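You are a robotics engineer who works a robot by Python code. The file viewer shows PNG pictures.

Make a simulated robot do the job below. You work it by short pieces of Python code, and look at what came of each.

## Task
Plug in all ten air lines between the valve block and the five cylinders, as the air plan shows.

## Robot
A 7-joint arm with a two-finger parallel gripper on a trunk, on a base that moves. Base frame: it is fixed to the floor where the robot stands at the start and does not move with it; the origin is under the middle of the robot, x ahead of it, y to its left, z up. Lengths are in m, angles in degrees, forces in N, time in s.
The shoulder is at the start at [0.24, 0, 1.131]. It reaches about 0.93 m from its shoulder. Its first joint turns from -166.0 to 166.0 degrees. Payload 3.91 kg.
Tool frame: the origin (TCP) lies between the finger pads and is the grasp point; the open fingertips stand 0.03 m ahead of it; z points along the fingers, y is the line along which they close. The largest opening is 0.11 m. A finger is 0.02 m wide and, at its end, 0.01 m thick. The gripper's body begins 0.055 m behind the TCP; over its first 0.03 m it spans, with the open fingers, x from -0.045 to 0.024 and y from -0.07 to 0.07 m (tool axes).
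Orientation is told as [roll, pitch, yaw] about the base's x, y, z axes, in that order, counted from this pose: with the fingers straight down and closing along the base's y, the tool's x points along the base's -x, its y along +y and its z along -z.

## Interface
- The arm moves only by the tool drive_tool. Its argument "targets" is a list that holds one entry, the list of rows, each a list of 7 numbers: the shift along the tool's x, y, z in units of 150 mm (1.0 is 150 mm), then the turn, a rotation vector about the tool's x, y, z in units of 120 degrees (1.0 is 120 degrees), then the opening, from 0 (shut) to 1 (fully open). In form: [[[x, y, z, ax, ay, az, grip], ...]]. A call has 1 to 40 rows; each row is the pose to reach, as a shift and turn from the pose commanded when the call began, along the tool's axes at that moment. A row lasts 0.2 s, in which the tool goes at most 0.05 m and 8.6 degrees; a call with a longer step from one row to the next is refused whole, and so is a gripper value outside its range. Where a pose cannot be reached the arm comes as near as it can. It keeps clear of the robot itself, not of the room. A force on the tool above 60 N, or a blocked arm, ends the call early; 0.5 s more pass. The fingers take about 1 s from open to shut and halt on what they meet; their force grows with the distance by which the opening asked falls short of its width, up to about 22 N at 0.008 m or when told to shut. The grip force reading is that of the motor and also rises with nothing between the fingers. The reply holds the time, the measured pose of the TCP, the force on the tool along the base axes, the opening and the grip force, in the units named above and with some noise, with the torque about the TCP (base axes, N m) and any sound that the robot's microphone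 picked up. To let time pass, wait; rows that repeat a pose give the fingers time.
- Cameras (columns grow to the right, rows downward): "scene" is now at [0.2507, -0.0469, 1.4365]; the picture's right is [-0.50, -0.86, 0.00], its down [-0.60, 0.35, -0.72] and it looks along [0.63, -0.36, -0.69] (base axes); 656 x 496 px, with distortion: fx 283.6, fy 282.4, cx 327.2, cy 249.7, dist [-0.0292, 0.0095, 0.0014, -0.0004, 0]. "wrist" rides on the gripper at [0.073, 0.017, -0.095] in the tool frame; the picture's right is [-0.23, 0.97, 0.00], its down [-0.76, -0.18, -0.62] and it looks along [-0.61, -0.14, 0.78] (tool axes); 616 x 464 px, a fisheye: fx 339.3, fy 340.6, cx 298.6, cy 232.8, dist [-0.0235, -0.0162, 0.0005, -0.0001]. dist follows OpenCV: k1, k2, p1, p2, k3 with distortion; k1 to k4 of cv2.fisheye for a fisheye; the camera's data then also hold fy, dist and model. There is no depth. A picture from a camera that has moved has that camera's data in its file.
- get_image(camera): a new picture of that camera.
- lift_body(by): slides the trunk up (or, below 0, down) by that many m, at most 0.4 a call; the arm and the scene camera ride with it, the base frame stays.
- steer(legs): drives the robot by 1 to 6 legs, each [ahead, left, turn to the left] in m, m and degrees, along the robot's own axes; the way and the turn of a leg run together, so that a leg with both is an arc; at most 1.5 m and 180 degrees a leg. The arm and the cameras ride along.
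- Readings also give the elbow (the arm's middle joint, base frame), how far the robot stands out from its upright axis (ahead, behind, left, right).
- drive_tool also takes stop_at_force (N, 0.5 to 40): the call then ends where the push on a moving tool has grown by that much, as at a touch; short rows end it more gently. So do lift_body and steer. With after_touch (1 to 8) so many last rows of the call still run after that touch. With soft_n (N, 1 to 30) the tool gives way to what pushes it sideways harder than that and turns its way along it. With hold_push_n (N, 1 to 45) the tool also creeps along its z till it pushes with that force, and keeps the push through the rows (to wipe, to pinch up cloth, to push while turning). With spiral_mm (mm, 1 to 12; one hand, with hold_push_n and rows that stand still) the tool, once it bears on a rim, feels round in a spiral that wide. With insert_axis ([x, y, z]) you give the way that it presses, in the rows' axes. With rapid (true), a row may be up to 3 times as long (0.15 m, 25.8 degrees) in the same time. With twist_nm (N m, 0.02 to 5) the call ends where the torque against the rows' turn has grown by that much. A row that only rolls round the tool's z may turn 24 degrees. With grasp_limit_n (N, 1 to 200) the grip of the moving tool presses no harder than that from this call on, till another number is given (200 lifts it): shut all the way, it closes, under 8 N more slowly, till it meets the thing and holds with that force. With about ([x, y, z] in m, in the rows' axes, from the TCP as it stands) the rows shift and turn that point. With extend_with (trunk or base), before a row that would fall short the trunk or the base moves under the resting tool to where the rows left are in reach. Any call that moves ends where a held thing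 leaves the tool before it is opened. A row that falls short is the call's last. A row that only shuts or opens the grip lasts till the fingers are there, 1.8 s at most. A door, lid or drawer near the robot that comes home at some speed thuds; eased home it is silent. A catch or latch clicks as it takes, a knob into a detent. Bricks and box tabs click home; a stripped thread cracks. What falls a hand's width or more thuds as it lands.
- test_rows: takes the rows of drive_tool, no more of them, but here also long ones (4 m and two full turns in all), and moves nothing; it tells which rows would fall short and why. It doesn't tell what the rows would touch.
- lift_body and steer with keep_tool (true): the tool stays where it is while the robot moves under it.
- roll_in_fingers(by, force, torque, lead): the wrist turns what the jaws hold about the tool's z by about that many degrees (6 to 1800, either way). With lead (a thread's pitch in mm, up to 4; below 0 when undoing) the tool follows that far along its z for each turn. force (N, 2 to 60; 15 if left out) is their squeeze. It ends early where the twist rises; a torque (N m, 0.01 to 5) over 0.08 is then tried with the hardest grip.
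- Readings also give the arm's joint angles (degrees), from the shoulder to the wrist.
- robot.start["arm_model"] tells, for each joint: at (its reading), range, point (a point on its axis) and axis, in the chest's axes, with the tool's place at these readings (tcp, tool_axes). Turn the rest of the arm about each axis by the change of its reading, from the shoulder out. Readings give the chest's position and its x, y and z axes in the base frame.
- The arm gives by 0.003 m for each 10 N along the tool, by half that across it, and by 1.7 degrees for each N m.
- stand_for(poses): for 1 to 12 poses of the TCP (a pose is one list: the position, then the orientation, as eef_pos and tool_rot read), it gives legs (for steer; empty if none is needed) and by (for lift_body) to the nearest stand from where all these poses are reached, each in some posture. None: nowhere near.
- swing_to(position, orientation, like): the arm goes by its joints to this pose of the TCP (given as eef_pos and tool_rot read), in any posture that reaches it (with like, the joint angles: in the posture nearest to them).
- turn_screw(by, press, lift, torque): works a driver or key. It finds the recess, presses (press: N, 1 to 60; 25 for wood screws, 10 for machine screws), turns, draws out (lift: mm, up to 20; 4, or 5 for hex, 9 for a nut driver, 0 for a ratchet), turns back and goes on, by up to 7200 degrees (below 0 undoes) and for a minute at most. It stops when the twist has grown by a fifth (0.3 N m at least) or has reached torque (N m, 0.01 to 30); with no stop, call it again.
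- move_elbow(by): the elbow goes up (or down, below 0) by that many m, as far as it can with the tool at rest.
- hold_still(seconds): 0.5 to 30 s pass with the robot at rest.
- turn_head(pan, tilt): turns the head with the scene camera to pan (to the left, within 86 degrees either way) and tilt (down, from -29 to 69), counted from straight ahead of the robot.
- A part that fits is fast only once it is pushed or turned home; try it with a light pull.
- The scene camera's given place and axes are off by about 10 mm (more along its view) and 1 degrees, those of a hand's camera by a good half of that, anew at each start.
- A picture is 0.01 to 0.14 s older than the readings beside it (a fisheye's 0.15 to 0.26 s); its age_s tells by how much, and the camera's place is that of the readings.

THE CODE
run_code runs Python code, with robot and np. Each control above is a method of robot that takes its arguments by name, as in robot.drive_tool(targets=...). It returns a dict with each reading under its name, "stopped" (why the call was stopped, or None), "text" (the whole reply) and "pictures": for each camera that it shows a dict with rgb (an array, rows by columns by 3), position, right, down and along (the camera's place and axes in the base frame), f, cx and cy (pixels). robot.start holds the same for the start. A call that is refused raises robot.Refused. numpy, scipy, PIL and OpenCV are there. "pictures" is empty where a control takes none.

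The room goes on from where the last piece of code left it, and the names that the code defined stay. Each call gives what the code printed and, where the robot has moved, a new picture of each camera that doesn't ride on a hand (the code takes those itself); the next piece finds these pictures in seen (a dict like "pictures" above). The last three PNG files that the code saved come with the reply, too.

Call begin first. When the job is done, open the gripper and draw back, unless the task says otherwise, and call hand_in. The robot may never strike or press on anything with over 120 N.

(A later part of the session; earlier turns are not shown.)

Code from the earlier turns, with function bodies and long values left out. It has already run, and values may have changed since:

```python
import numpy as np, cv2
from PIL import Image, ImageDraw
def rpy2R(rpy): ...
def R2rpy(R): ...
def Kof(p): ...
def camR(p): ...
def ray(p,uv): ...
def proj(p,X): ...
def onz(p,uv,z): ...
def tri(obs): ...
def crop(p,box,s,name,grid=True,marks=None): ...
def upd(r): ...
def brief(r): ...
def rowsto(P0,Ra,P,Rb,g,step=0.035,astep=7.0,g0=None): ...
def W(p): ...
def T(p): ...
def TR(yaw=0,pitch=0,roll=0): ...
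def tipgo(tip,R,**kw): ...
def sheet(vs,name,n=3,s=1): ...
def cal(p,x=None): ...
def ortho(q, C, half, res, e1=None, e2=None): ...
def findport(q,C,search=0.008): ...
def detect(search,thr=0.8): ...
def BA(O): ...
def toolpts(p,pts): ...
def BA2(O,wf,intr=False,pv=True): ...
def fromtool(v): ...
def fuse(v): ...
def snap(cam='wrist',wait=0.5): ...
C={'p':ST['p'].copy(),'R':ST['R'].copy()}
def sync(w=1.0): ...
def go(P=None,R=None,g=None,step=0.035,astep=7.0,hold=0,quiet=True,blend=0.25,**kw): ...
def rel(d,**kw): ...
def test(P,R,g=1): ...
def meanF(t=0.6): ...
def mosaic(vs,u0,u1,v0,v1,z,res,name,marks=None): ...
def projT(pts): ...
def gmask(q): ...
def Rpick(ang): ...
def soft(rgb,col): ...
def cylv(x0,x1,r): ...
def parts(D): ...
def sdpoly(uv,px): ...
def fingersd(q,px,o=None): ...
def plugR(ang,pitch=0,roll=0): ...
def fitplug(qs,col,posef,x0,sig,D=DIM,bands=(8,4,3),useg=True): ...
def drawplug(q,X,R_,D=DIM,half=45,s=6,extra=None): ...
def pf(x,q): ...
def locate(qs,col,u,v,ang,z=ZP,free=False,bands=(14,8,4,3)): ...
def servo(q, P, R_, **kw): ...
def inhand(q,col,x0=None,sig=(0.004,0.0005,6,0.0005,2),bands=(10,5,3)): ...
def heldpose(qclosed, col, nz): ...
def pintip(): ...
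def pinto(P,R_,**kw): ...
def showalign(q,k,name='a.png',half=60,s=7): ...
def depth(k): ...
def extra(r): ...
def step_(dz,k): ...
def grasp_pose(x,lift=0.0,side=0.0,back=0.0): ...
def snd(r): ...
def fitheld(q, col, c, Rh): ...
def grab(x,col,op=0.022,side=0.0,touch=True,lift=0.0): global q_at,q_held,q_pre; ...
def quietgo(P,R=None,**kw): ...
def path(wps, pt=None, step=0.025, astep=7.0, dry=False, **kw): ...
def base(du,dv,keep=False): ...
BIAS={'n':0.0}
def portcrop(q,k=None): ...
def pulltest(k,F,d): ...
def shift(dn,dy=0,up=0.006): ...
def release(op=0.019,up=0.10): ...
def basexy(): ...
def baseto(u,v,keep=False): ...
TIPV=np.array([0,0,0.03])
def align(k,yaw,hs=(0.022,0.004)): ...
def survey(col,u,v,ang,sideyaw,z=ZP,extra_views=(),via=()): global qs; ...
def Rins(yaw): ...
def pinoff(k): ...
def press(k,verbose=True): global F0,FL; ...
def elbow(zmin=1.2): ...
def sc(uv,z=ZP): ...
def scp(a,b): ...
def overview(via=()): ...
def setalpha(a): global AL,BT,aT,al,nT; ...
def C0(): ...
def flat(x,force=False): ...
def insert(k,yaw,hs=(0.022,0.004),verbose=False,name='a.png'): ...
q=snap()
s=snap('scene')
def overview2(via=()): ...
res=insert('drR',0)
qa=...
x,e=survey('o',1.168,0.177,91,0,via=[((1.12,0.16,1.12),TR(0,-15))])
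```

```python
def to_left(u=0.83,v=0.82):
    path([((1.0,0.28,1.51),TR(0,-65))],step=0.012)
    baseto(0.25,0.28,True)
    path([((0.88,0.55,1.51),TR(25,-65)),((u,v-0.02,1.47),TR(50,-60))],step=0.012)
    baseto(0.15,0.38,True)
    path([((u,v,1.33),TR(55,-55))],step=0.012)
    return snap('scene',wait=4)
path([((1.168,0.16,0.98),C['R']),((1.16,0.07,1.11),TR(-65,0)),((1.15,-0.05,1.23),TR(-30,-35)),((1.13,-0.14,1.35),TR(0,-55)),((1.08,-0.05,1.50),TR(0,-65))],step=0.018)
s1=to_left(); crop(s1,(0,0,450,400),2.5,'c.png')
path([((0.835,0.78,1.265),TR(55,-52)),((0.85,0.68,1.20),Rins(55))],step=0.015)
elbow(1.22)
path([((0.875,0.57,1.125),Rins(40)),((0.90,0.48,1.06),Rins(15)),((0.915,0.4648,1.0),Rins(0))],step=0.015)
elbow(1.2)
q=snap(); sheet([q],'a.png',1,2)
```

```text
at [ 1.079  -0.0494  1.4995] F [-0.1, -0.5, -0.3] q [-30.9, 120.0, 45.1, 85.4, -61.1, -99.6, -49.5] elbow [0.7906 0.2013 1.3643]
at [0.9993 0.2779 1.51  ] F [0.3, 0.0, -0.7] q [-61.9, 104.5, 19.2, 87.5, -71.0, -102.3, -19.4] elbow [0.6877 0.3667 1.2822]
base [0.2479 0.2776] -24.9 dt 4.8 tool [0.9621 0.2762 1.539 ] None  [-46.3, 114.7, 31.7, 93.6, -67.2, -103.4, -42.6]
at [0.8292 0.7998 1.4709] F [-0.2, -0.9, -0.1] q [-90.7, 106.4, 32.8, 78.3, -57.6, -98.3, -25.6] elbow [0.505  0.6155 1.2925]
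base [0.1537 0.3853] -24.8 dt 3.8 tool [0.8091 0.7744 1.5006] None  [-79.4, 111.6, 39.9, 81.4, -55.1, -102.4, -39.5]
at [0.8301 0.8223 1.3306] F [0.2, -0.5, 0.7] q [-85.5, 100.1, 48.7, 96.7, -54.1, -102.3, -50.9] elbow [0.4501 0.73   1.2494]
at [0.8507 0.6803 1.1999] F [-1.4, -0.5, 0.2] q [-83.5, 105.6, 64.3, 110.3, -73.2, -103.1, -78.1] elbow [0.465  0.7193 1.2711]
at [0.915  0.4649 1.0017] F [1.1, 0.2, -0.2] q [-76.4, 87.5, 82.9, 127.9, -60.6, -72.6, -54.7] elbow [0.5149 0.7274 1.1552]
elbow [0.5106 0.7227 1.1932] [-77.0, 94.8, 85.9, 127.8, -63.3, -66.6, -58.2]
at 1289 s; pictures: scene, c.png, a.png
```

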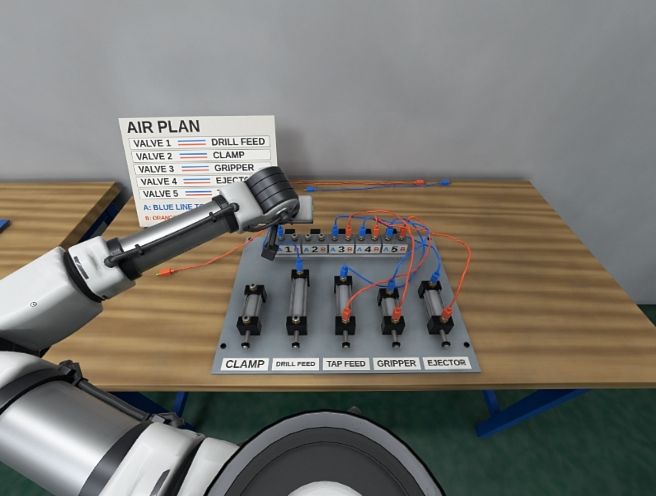

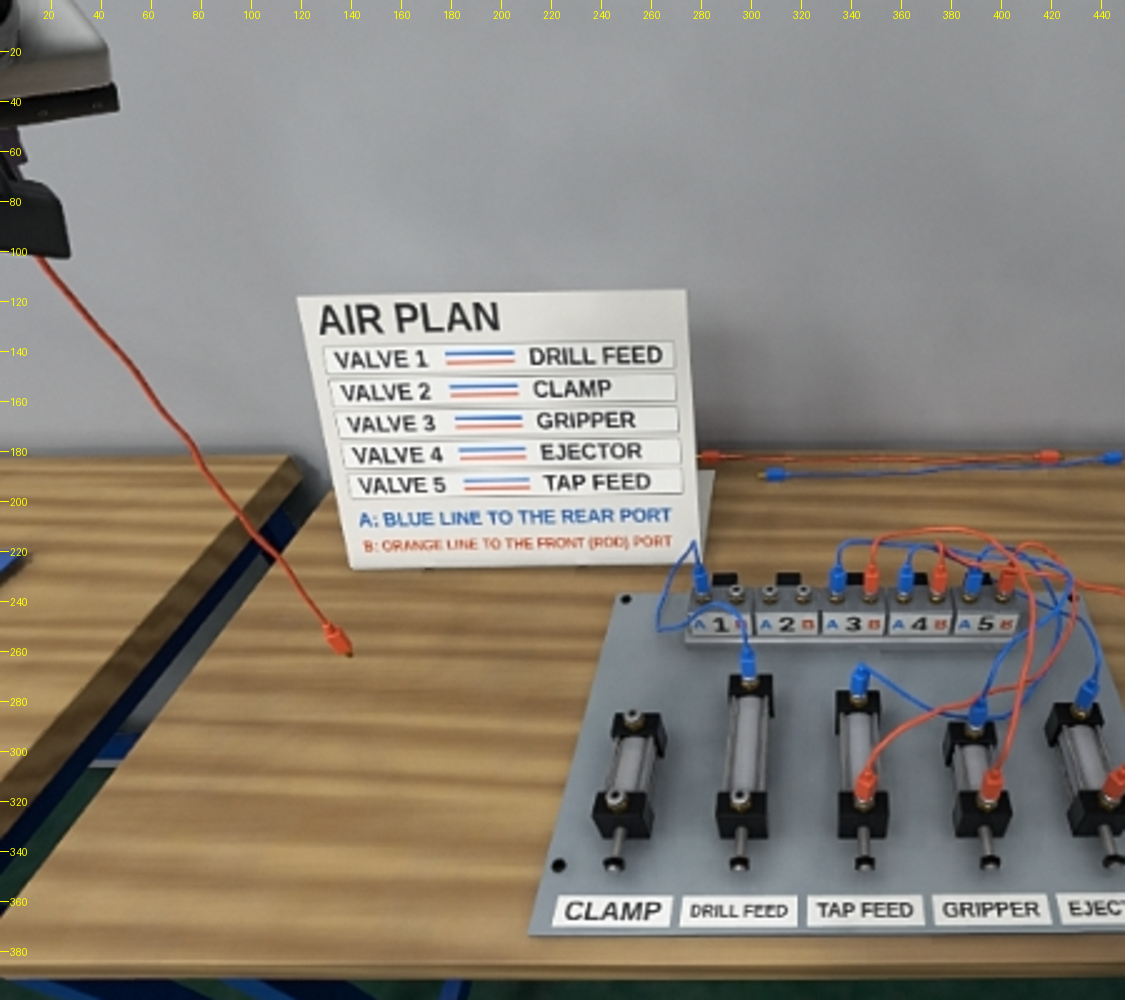

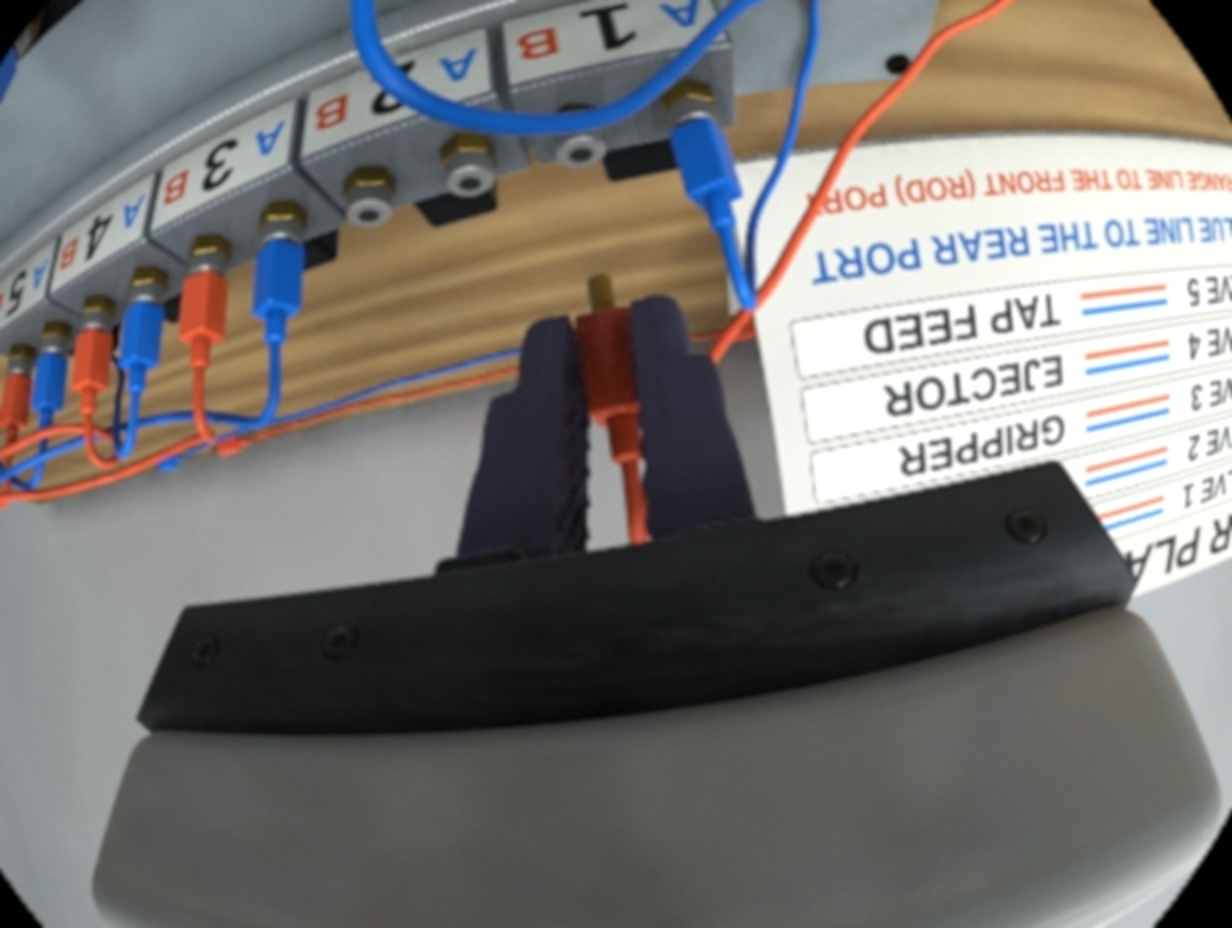

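```python
path([((0.928,0.4648,0.985),Rins(0))],step=0.01)
res=insert('1B',0)
if res=='ok':
    qa=release(op=0.018); sheet([qa],'c.png',1,1.5)
    path([((0.85,0.62,1.17),TR(0,-15))],pt=TIPV); s=snap('scene'); crop(s,(60,170,410,400),4,'b.png')
```

```text
at [0.928  0.464  0.9848] F [0.6, 1.0, 0.4] q [-75.4, 93.1, 88.0, 125.7, -60.9, -65.7, -57.9] elbow [0.5216 0.7211 1.1823]
port seen True 0.94 [-1.6 -0.8  0. ]
port seen False 0.0 None
final: pin-map n,y,z [-1.4 -0.4  3.3] port n,y 0.88 [0.1 0.6]
seated depth 12.8 ['snap'] pin-map n,y [0.9 0.2] Fn,y [-0.9  0.2]
pull [ 0.1 -2.2 -3.6] depth 12.8 []
1B ok
at [0.8511 0.6201 1.1697] F [0.4, 1.3, -0.2] q [-84.5, 106.4, 69.0, 100.2, -105.3, -92.6, -21.1] elbow [0.4602 0.7189 1.2756]
at 1322 s; pictures: scene, a.png, c.png, b.png
```

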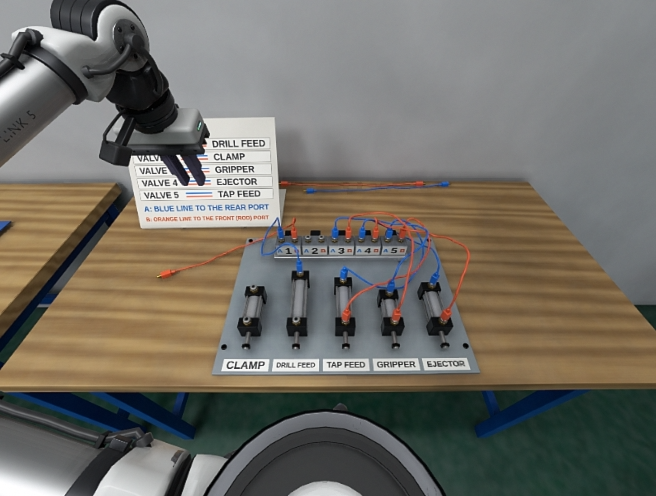

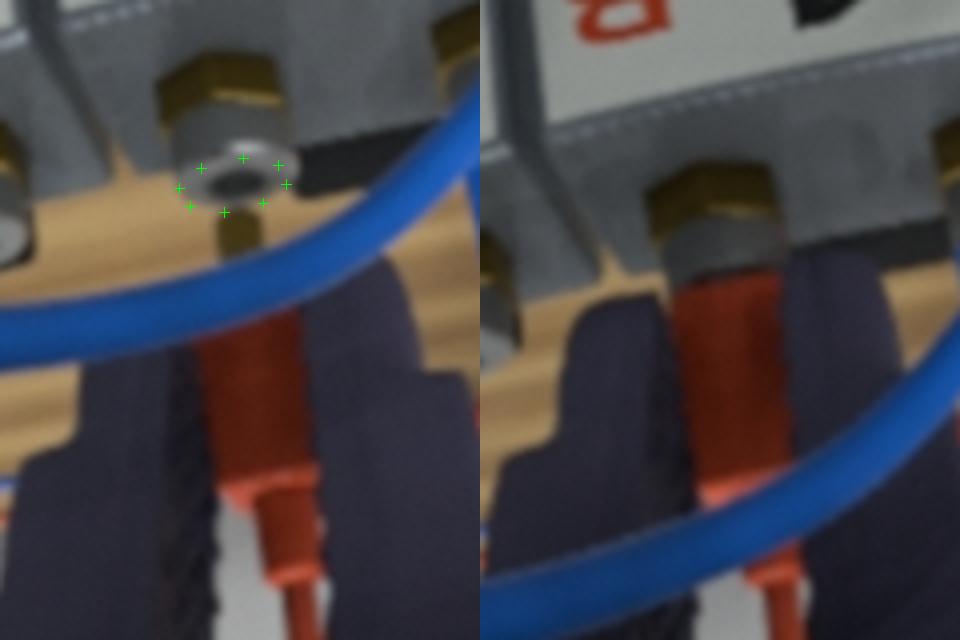

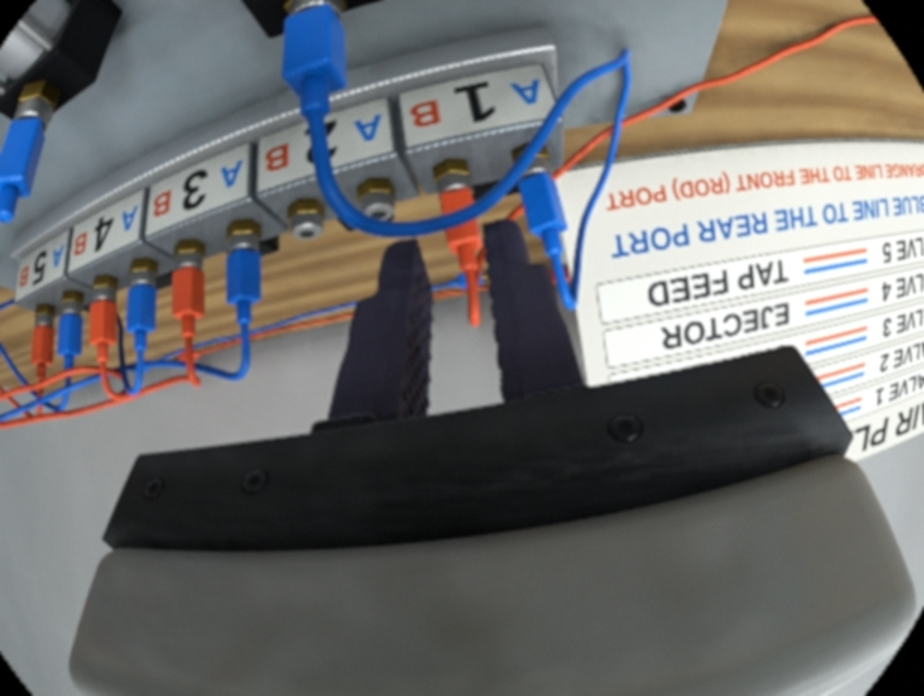

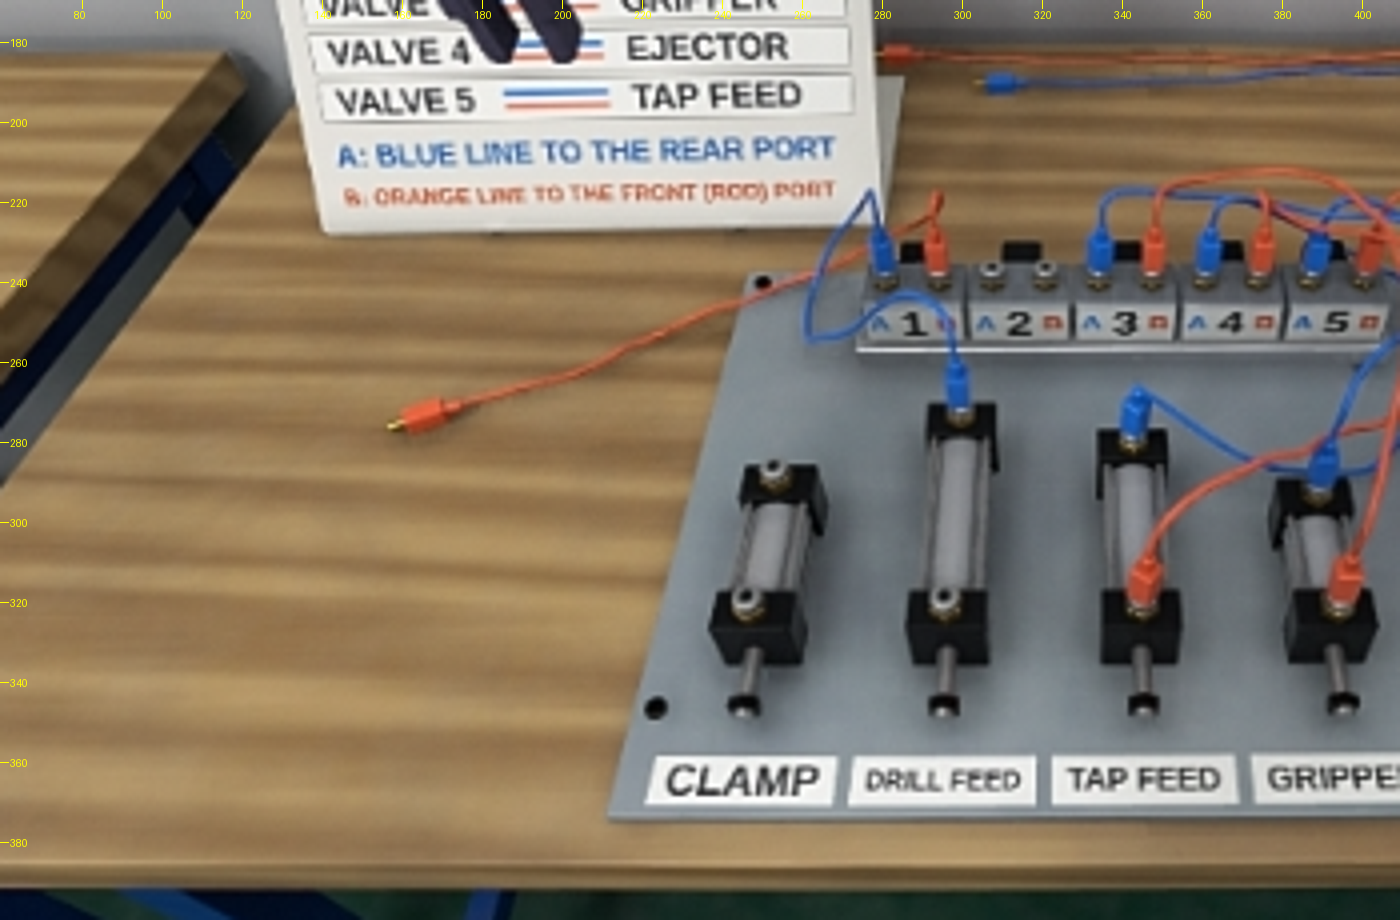

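```python
setalpha(42)
u,v,ang=scp((165,273),(180,269)); print(u,v,ang)
x,e=survey('o',u-0.003,v-0.006,ang,15,via=[((0.86,0.76,1.10),TR(15,-15))])
elbow(1.2)
assert e<0.22 and abs(x[5])<12
grab(flat(x),'o',op=0.024); Image.open('a.png').save('c.png')
path([((0.88,0.77,1.0),TR(-65,25)),((0.92,0.66,1.14),TR(-45,-15)),((0.94,0.53,1.24),Rins(-10)),((0.90,0.47,1.24),Rins(0))],step=0.02)
s1=snap('scene')
baseto(-0.03,0.33,True)
path([((0.79,0.44,1.18),Rins(0)),((0.715,0.44,1.09),Rins(0)),((0.7023,0.4447,0.985),Rins(0))],step=0.015)
elbow(1.18)
q=snap(); sheet([q],'a.png',1,1.5); s2=snap('scene')
Image.fromarray(np.hstack([np.array(crop(s,(180,60,450,340),3.3,None)) for s in (s1,s2)])).save('b.png')
```

```text
0.8669720103643668 0.801858392871758 110.45316783458432
at [0.8637 0.7956 0.9609] F [0.1, -0.3, -0.1] q [-87.4, 89.9, 87.4, 86.6, -86.0, -78.1, -14.5] elbow [0.446  0.7399 1.171 ]
at [0.8612 0.8014 0.9474] F [-0.2, 0.6, 0.4] q [-62.6, 102.0, 114.9, 81.6, -67.9, -97.6, 51.1] elbow [0.5843 0.6857 1.229 ]
plug [  0.8613   0.7938 115.7585   0.886    0.7638  -0.0571] 0.178
refit [  0.8615   0.793  116.3985] 0.206 shift mm [ 0.2 -0.7]
touch True above planned mm 1.4
opening 0.0121 held a,n mm 0.0 -1.9 fit -0.5 0.372
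at [0.8987 0.4715 1.243 ] F [0.3, 0.8, -0.5] q [-79.0, 109.6, 58.6, 115.8, -92.4, -77.5, -46.3] elbow [0.487  0.7077 1.3072]
base [-0.027   0.3276] -24.9 dt 4.5 tool [0.876  0.4726 1.2807] None  [-56.5, 108.6, 71.7, 77.0, -86.9, -72.8, -26.1]
at [0.7024 0.445  0.9885] F [-0.7, -0.2, -0.2] q [-86.2, 90.5, 88.3, 133.3, -58.3, -63.8, -55.4] elbow [0.2696 0.6858 1.1729]
at 1360 s; pictures: scene, c.png, a.png, b.png
```

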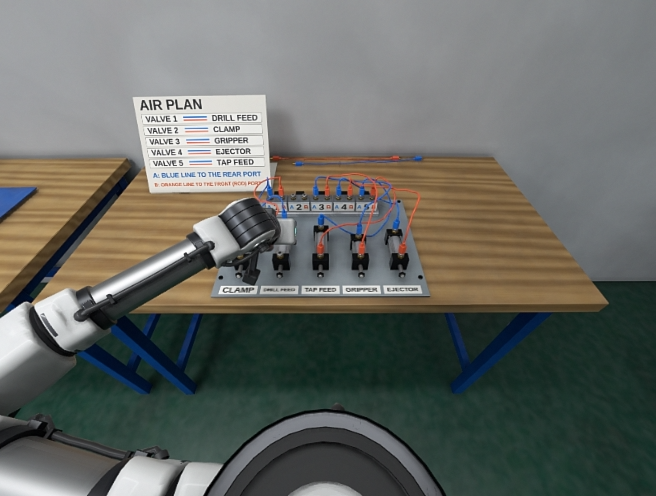

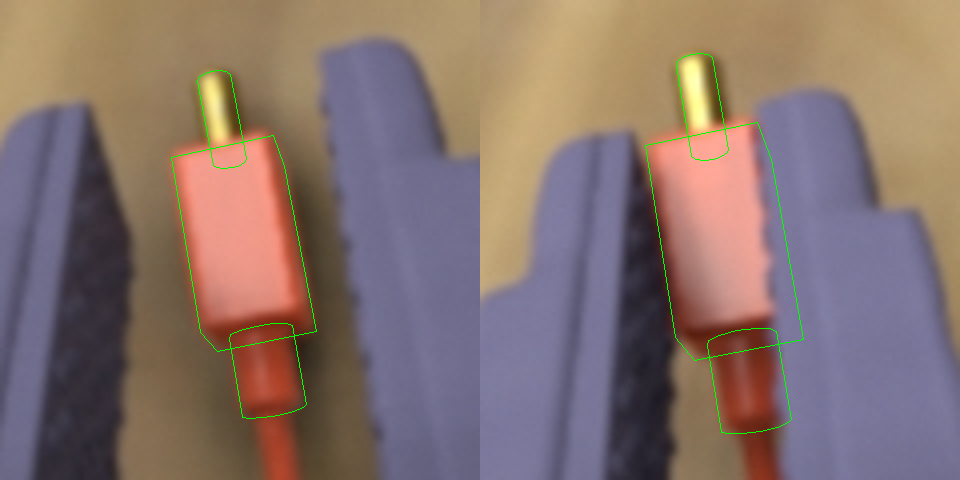

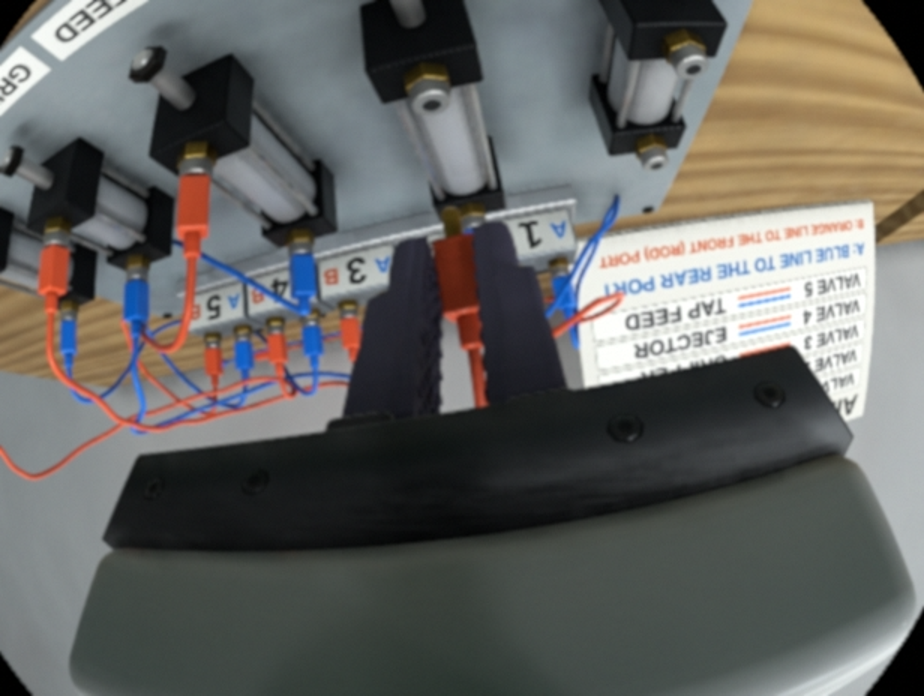

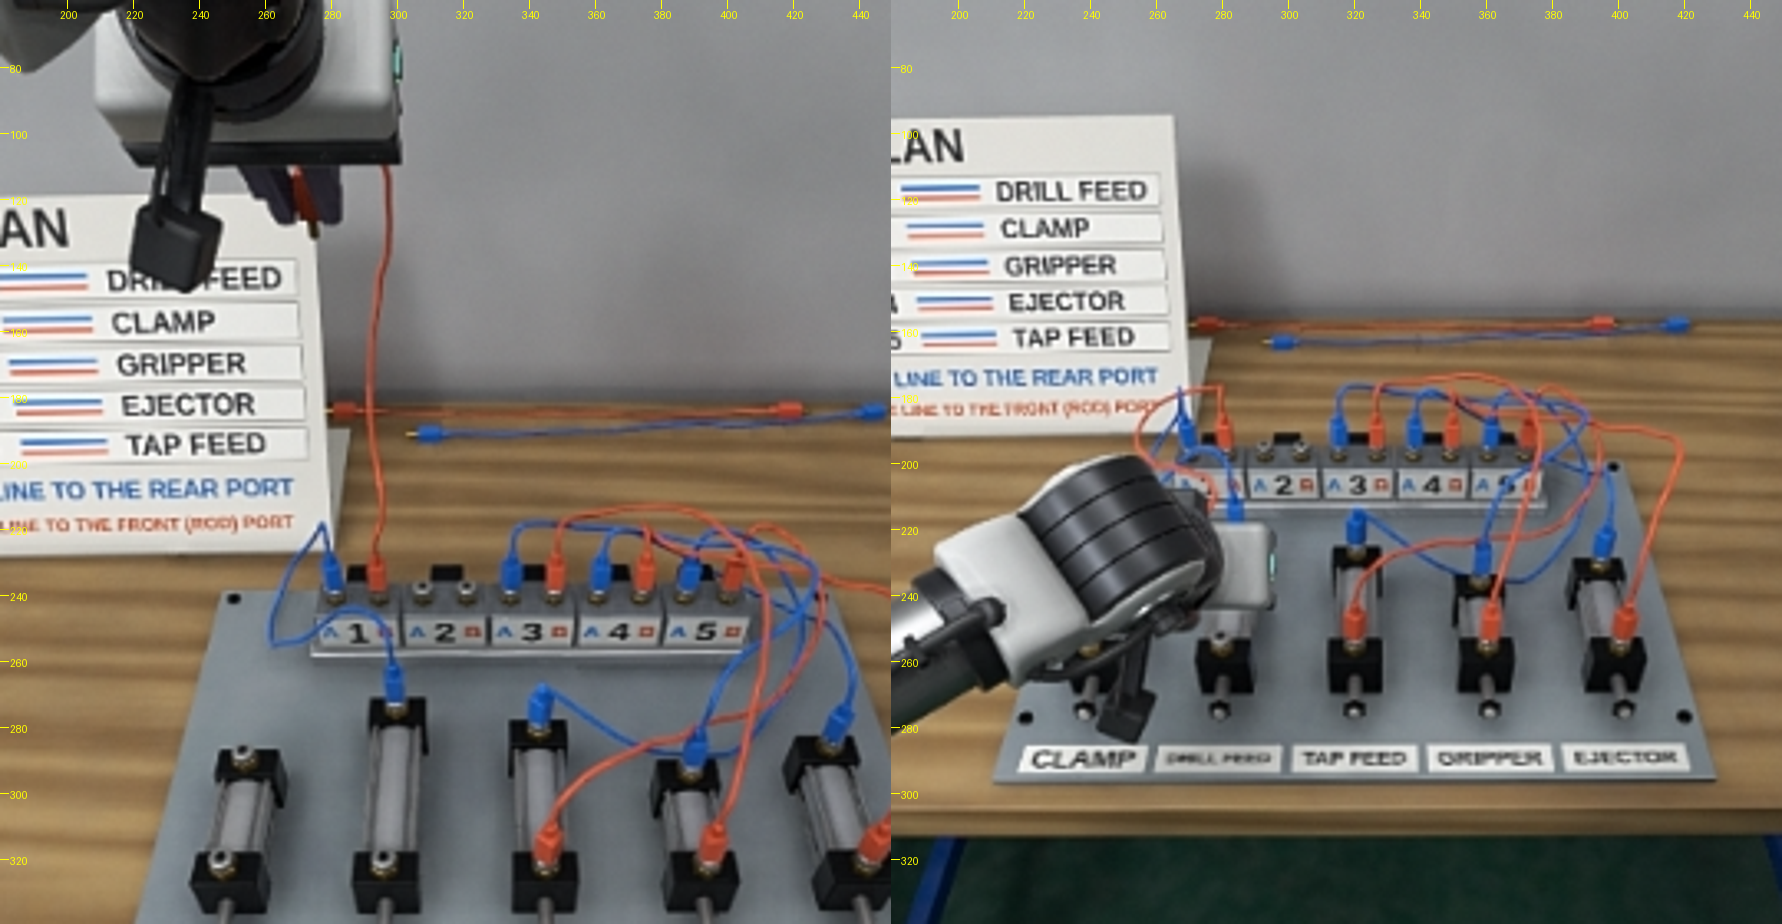

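```python
BIAS['n']=-0.0017
res=insert('drF',0)
BIAS['n']=-0.001
if res=='ok':
    qa=release(); overview2([((0.70,0.47,1.17),TR(0,-20))])
```

```text
port seen True 0.96 [0.9 0.6 0. ]
port seen True 0.95 [-0.8 -0.1  0. ]
final: pin-map n,y,z [-2.9 -1.6  3.6] port n,y 0.92 [ 0.6 -0.8]
seated depth 10.9 ['snap'] pin-map n,y [-1.5 -0.5] Fn,y [-0.2  0.1]
pull [-1.5 -0.2 -6.2] depth 10.6 []
drF ok
at [0.8297 0.4989 1.14  ] F [-0.1, -0.5, -0.9] q [-48.2, 108.2, 84.7, 60.8, -102.3, -98.5, -15.0] elbow [0.4685 0.5578 1.2848]
at [0.6788 0.7788 1.1788] F [0.3, -0.2, 0.3] q [-76.5, 107.7, 78.0, 56.4, -101.9, -100.1, 16.0] elbow [0.3284 0.6519 1.286 ]
at 1397 s; pictures: scene, a.png, c.png, b.png
```

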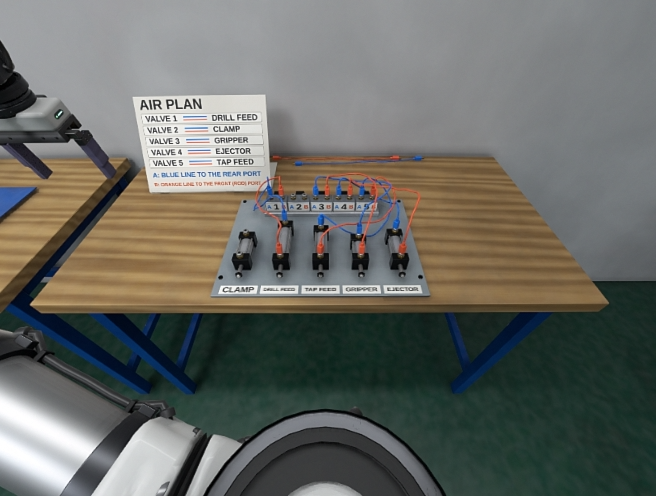

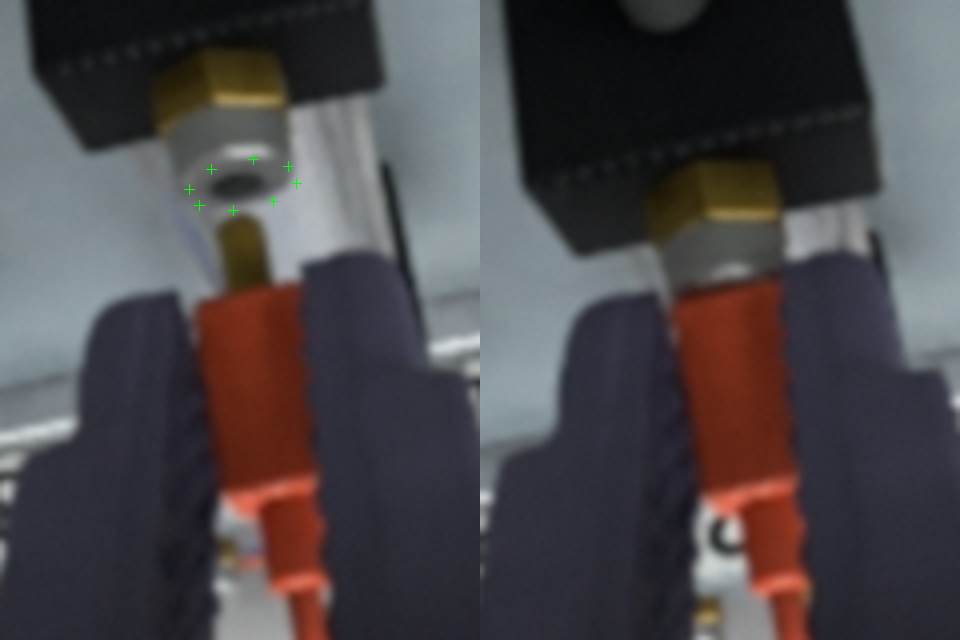

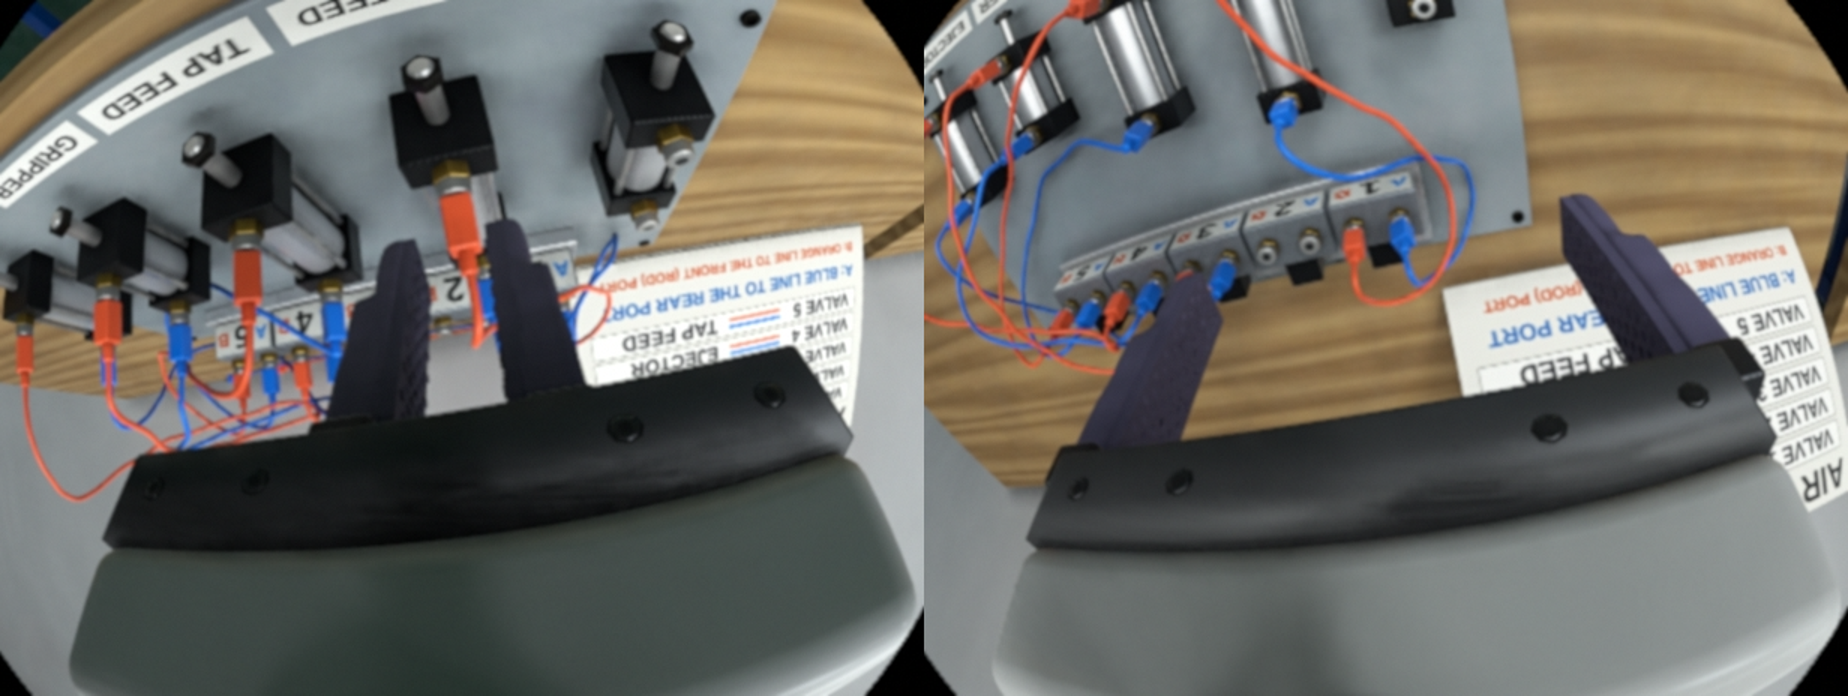

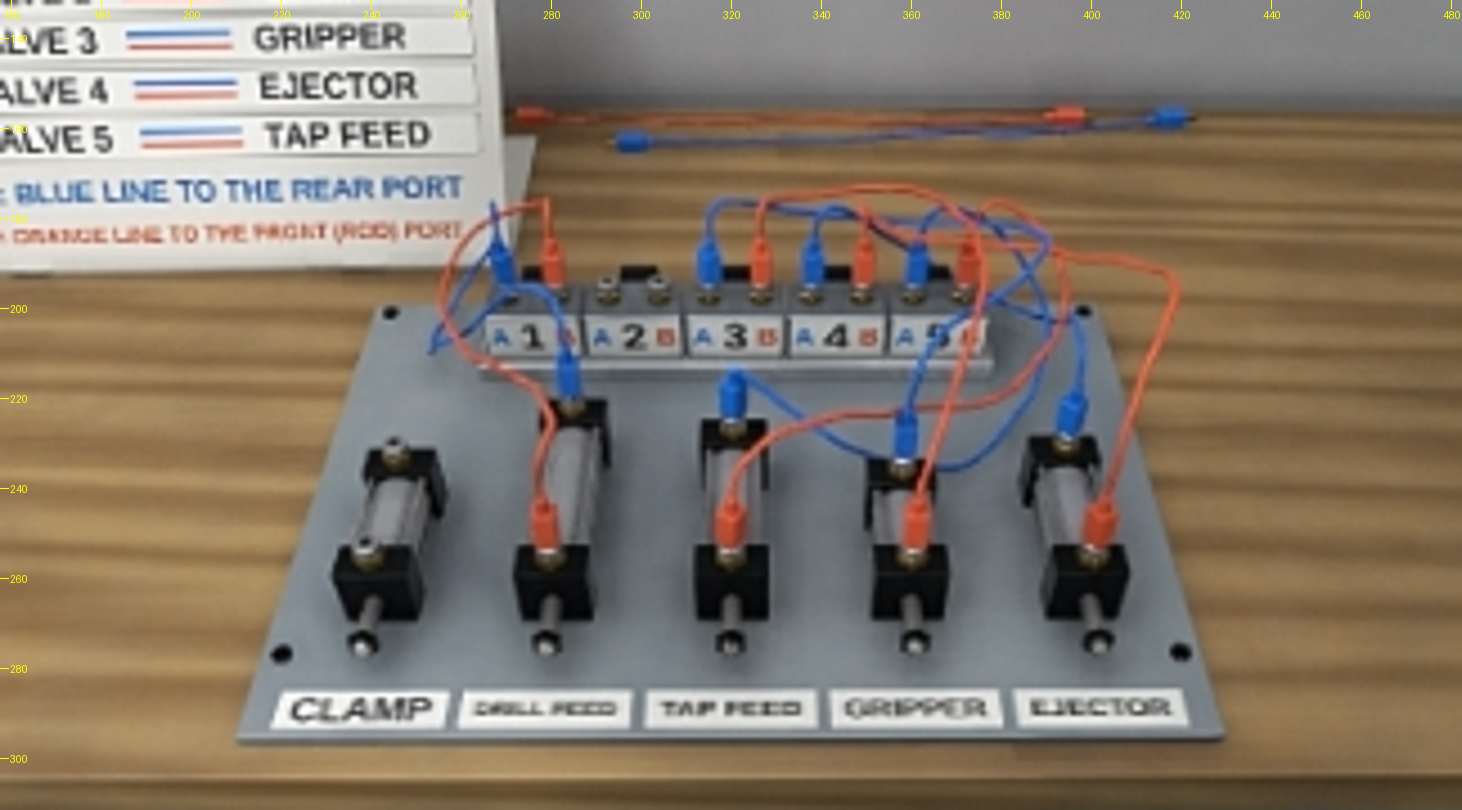

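```python
path([((0.74,0.33,1.17),TR(0,0))],pt=TIPV)
baseto(0.285,0.05)
path([((1.12,0.0,1.10),TR(0,-20)),((1.225,0.0,0.96),TR(0,-25))],pt=TIPV); qb=snap()
path([((1.225,0.16,0.96),TR(0,-25))],pt=TIPV); qc=snap()
mosaic([qb,qc],1.16,1.33,-0.10,0.28,0.885,0.00022,'a.png')
x,e,pf_=locate([qb],'b',1.256,-0.037,-86); print(x,e)
x2,e,pf_=locate([qb,qc],'o',1.268,0.056,-88); print(x2,e)
sheet([qb,qc],'b.png',2,1.4)
```

```text
at [0.7404 0.3314 1.1704] F [0.4, -0.2, -0.1] q [-47.1, 113.9, 79.8, 84.7, -113.2, -101.6, -42.3] elbow [0.4582 0.5425 1.3213]
base [0.282  0.0486] -24.1 dt 2.9 tool [1.0527 0.0618 1.2005] None  [-47.1, 113.9, 79.8, 84.7, -113.2, -101.6, -42.3]
at [ 1.2239 -0.0028  0.9599] F [0.0, -0.1, 0.4] q [-33.3, 94.4, 94.8, 77.7, -77.2, -69.0, -47.9] elbow [0.8432 0.2202 1.1963]
at [1.2256 0.1596 0.9592] F [0.3, -0.2, 0.5] q [-47.5, 92.8, 93.1, 75.4, -81.3, -66.1, -30.4] elbow [0.7924 0.2929 1.1871]
[  1.2622  -0.0331 -80.358    0.8882  -0.0062   0.0051] 0.17250336799025986
[  1.2637   0.0571 -89.4854   0.8882   0.0068  -0.0002] 0.20640928004325035
at 1410 s; pictures: scene, a.png, b.png
```

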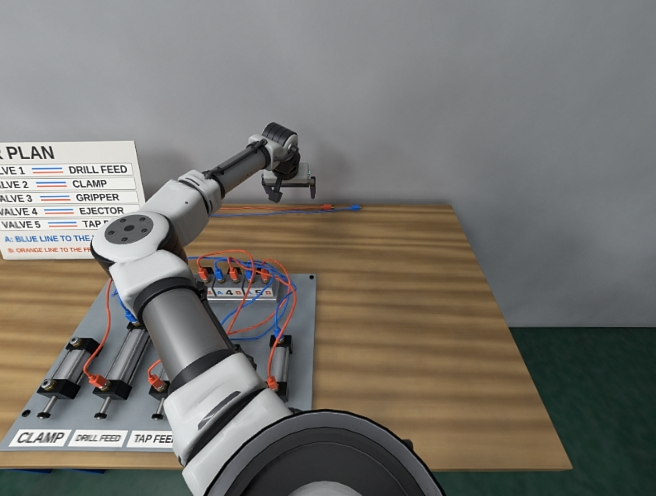

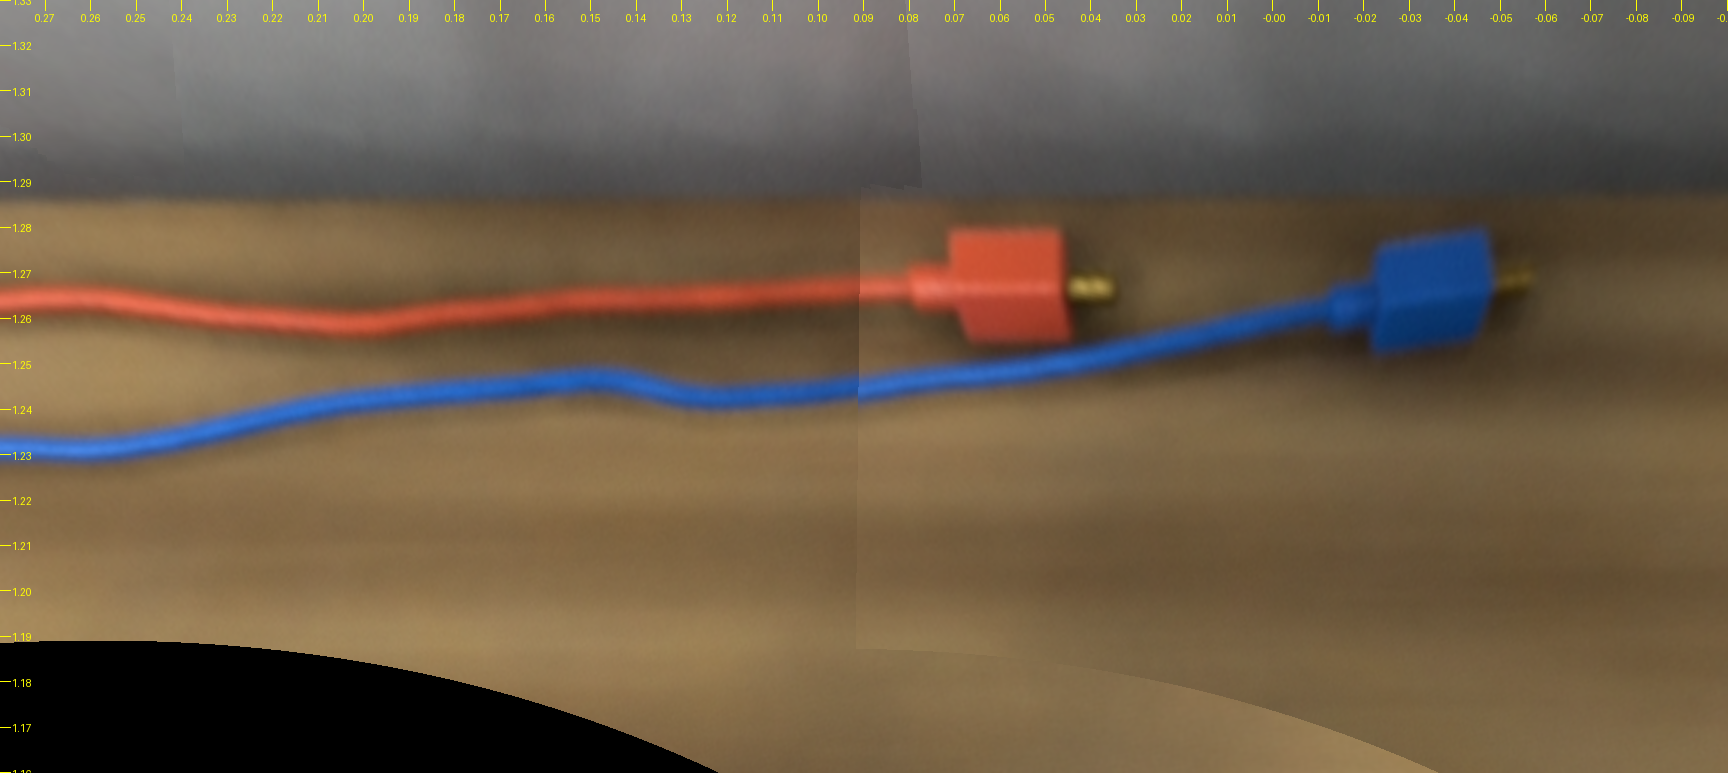

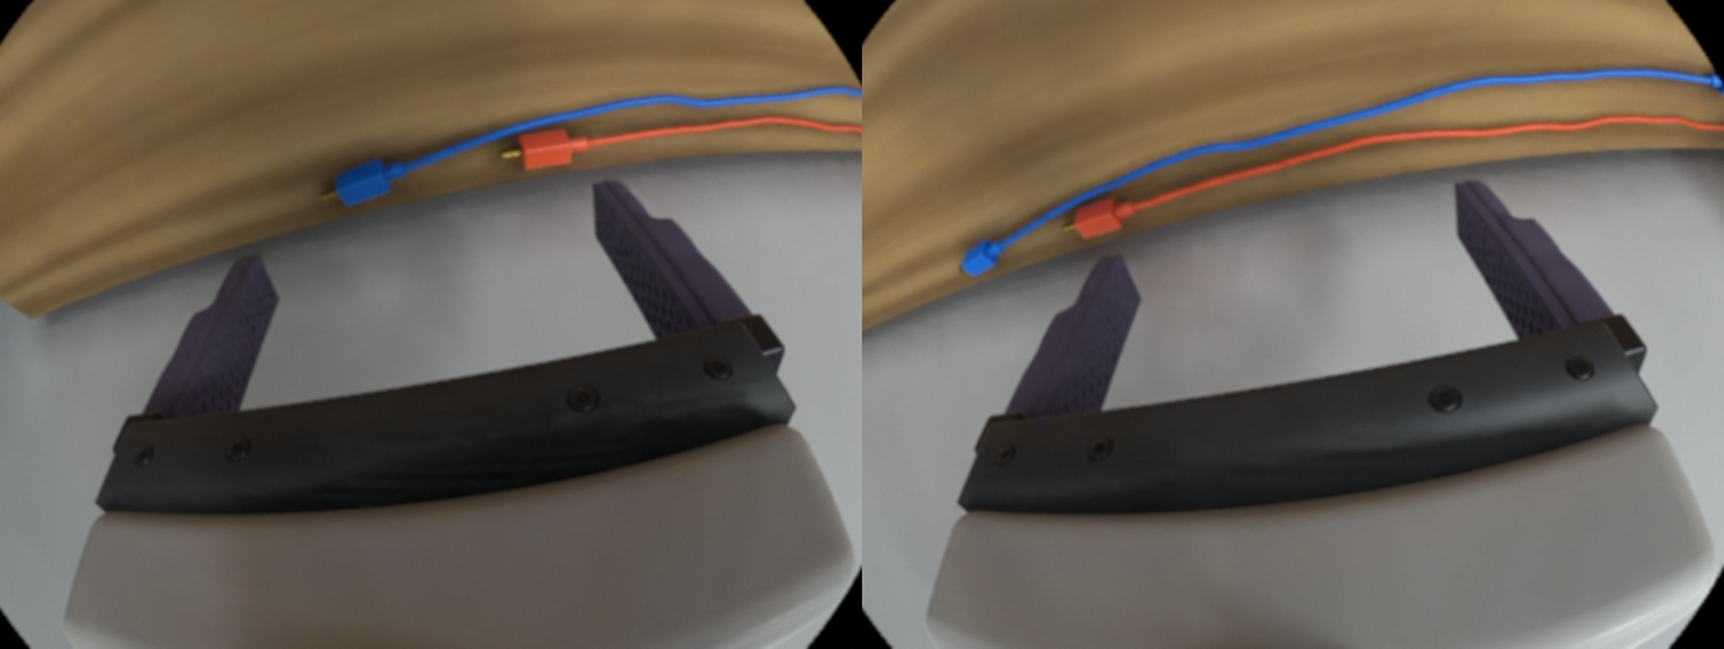

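```python
CORN=np.array([0.01,0,0.03])
def hook(u,v,wps,lean=-28):
    R_=TR(0,lean); go(g=0.0,hold=2)
    path([((u-0.03,v,0.93),R_),((u,v,0.915),R_)],pt=CORN,step=0.01,stop_at_force=4)
    q=snap(); servo(q,W((u,v,0.895))-R_@CORN,R_,step=0.005,stop_at_force=4)
    r=quietgo(C['p']-[0,0,0.019],step=0.002,stop_at_force=2.5)
    q1=snap(); c=T(q1['tp']+q1['tR']@CORN); print('down',bool(r['stopped']),c)
    if c[2]>0.8828: sheet([q1],'a.png',1,1.5); raise RuntimeError('not down on the table')
    rel((0,0,0.0008)); z=T(C['p']+C['R']@CORN)[2]
    path([((a,b,z),C['R']) for a,b in wps],pt=CORN,step=0.004,stop_at_force=8)
    q2=snap(); rel((0.008,0,0.004)); rel((0,0,0.07)); go(g=1,hold=2); q3=snap()
    sheet([q1,q2,q3],'a.png',3,1); return q3
q3=hook(1.269,0.003,[(1.21,0.0),(1.15,-0.02)])
mosaic([q3],1.08,1.30,-0.12,0.16,0.885,0.0003,'b.png')
```

```text
at [1.2677 0.0017 0.916 ] F [0.1, 0.7, 0.1] q [-27.6, 89.6, 96.4, 64.8, -73.9, -62.2, -42.1] elbow [0.8569 0.1891 1.1631]
down True [1.2709 0.0043 0.8815]
at [ 1.1479 -0.0191  0.8817] F [-0.3, -0.4, 0.2] q [-39.9, 88.9, 99.6, 96.4, -62.4, -66.6, -64.0] elbow [0.8205 0.257  1.154 ]
at 1438 s; pictures: scene, a.png, b.png
```

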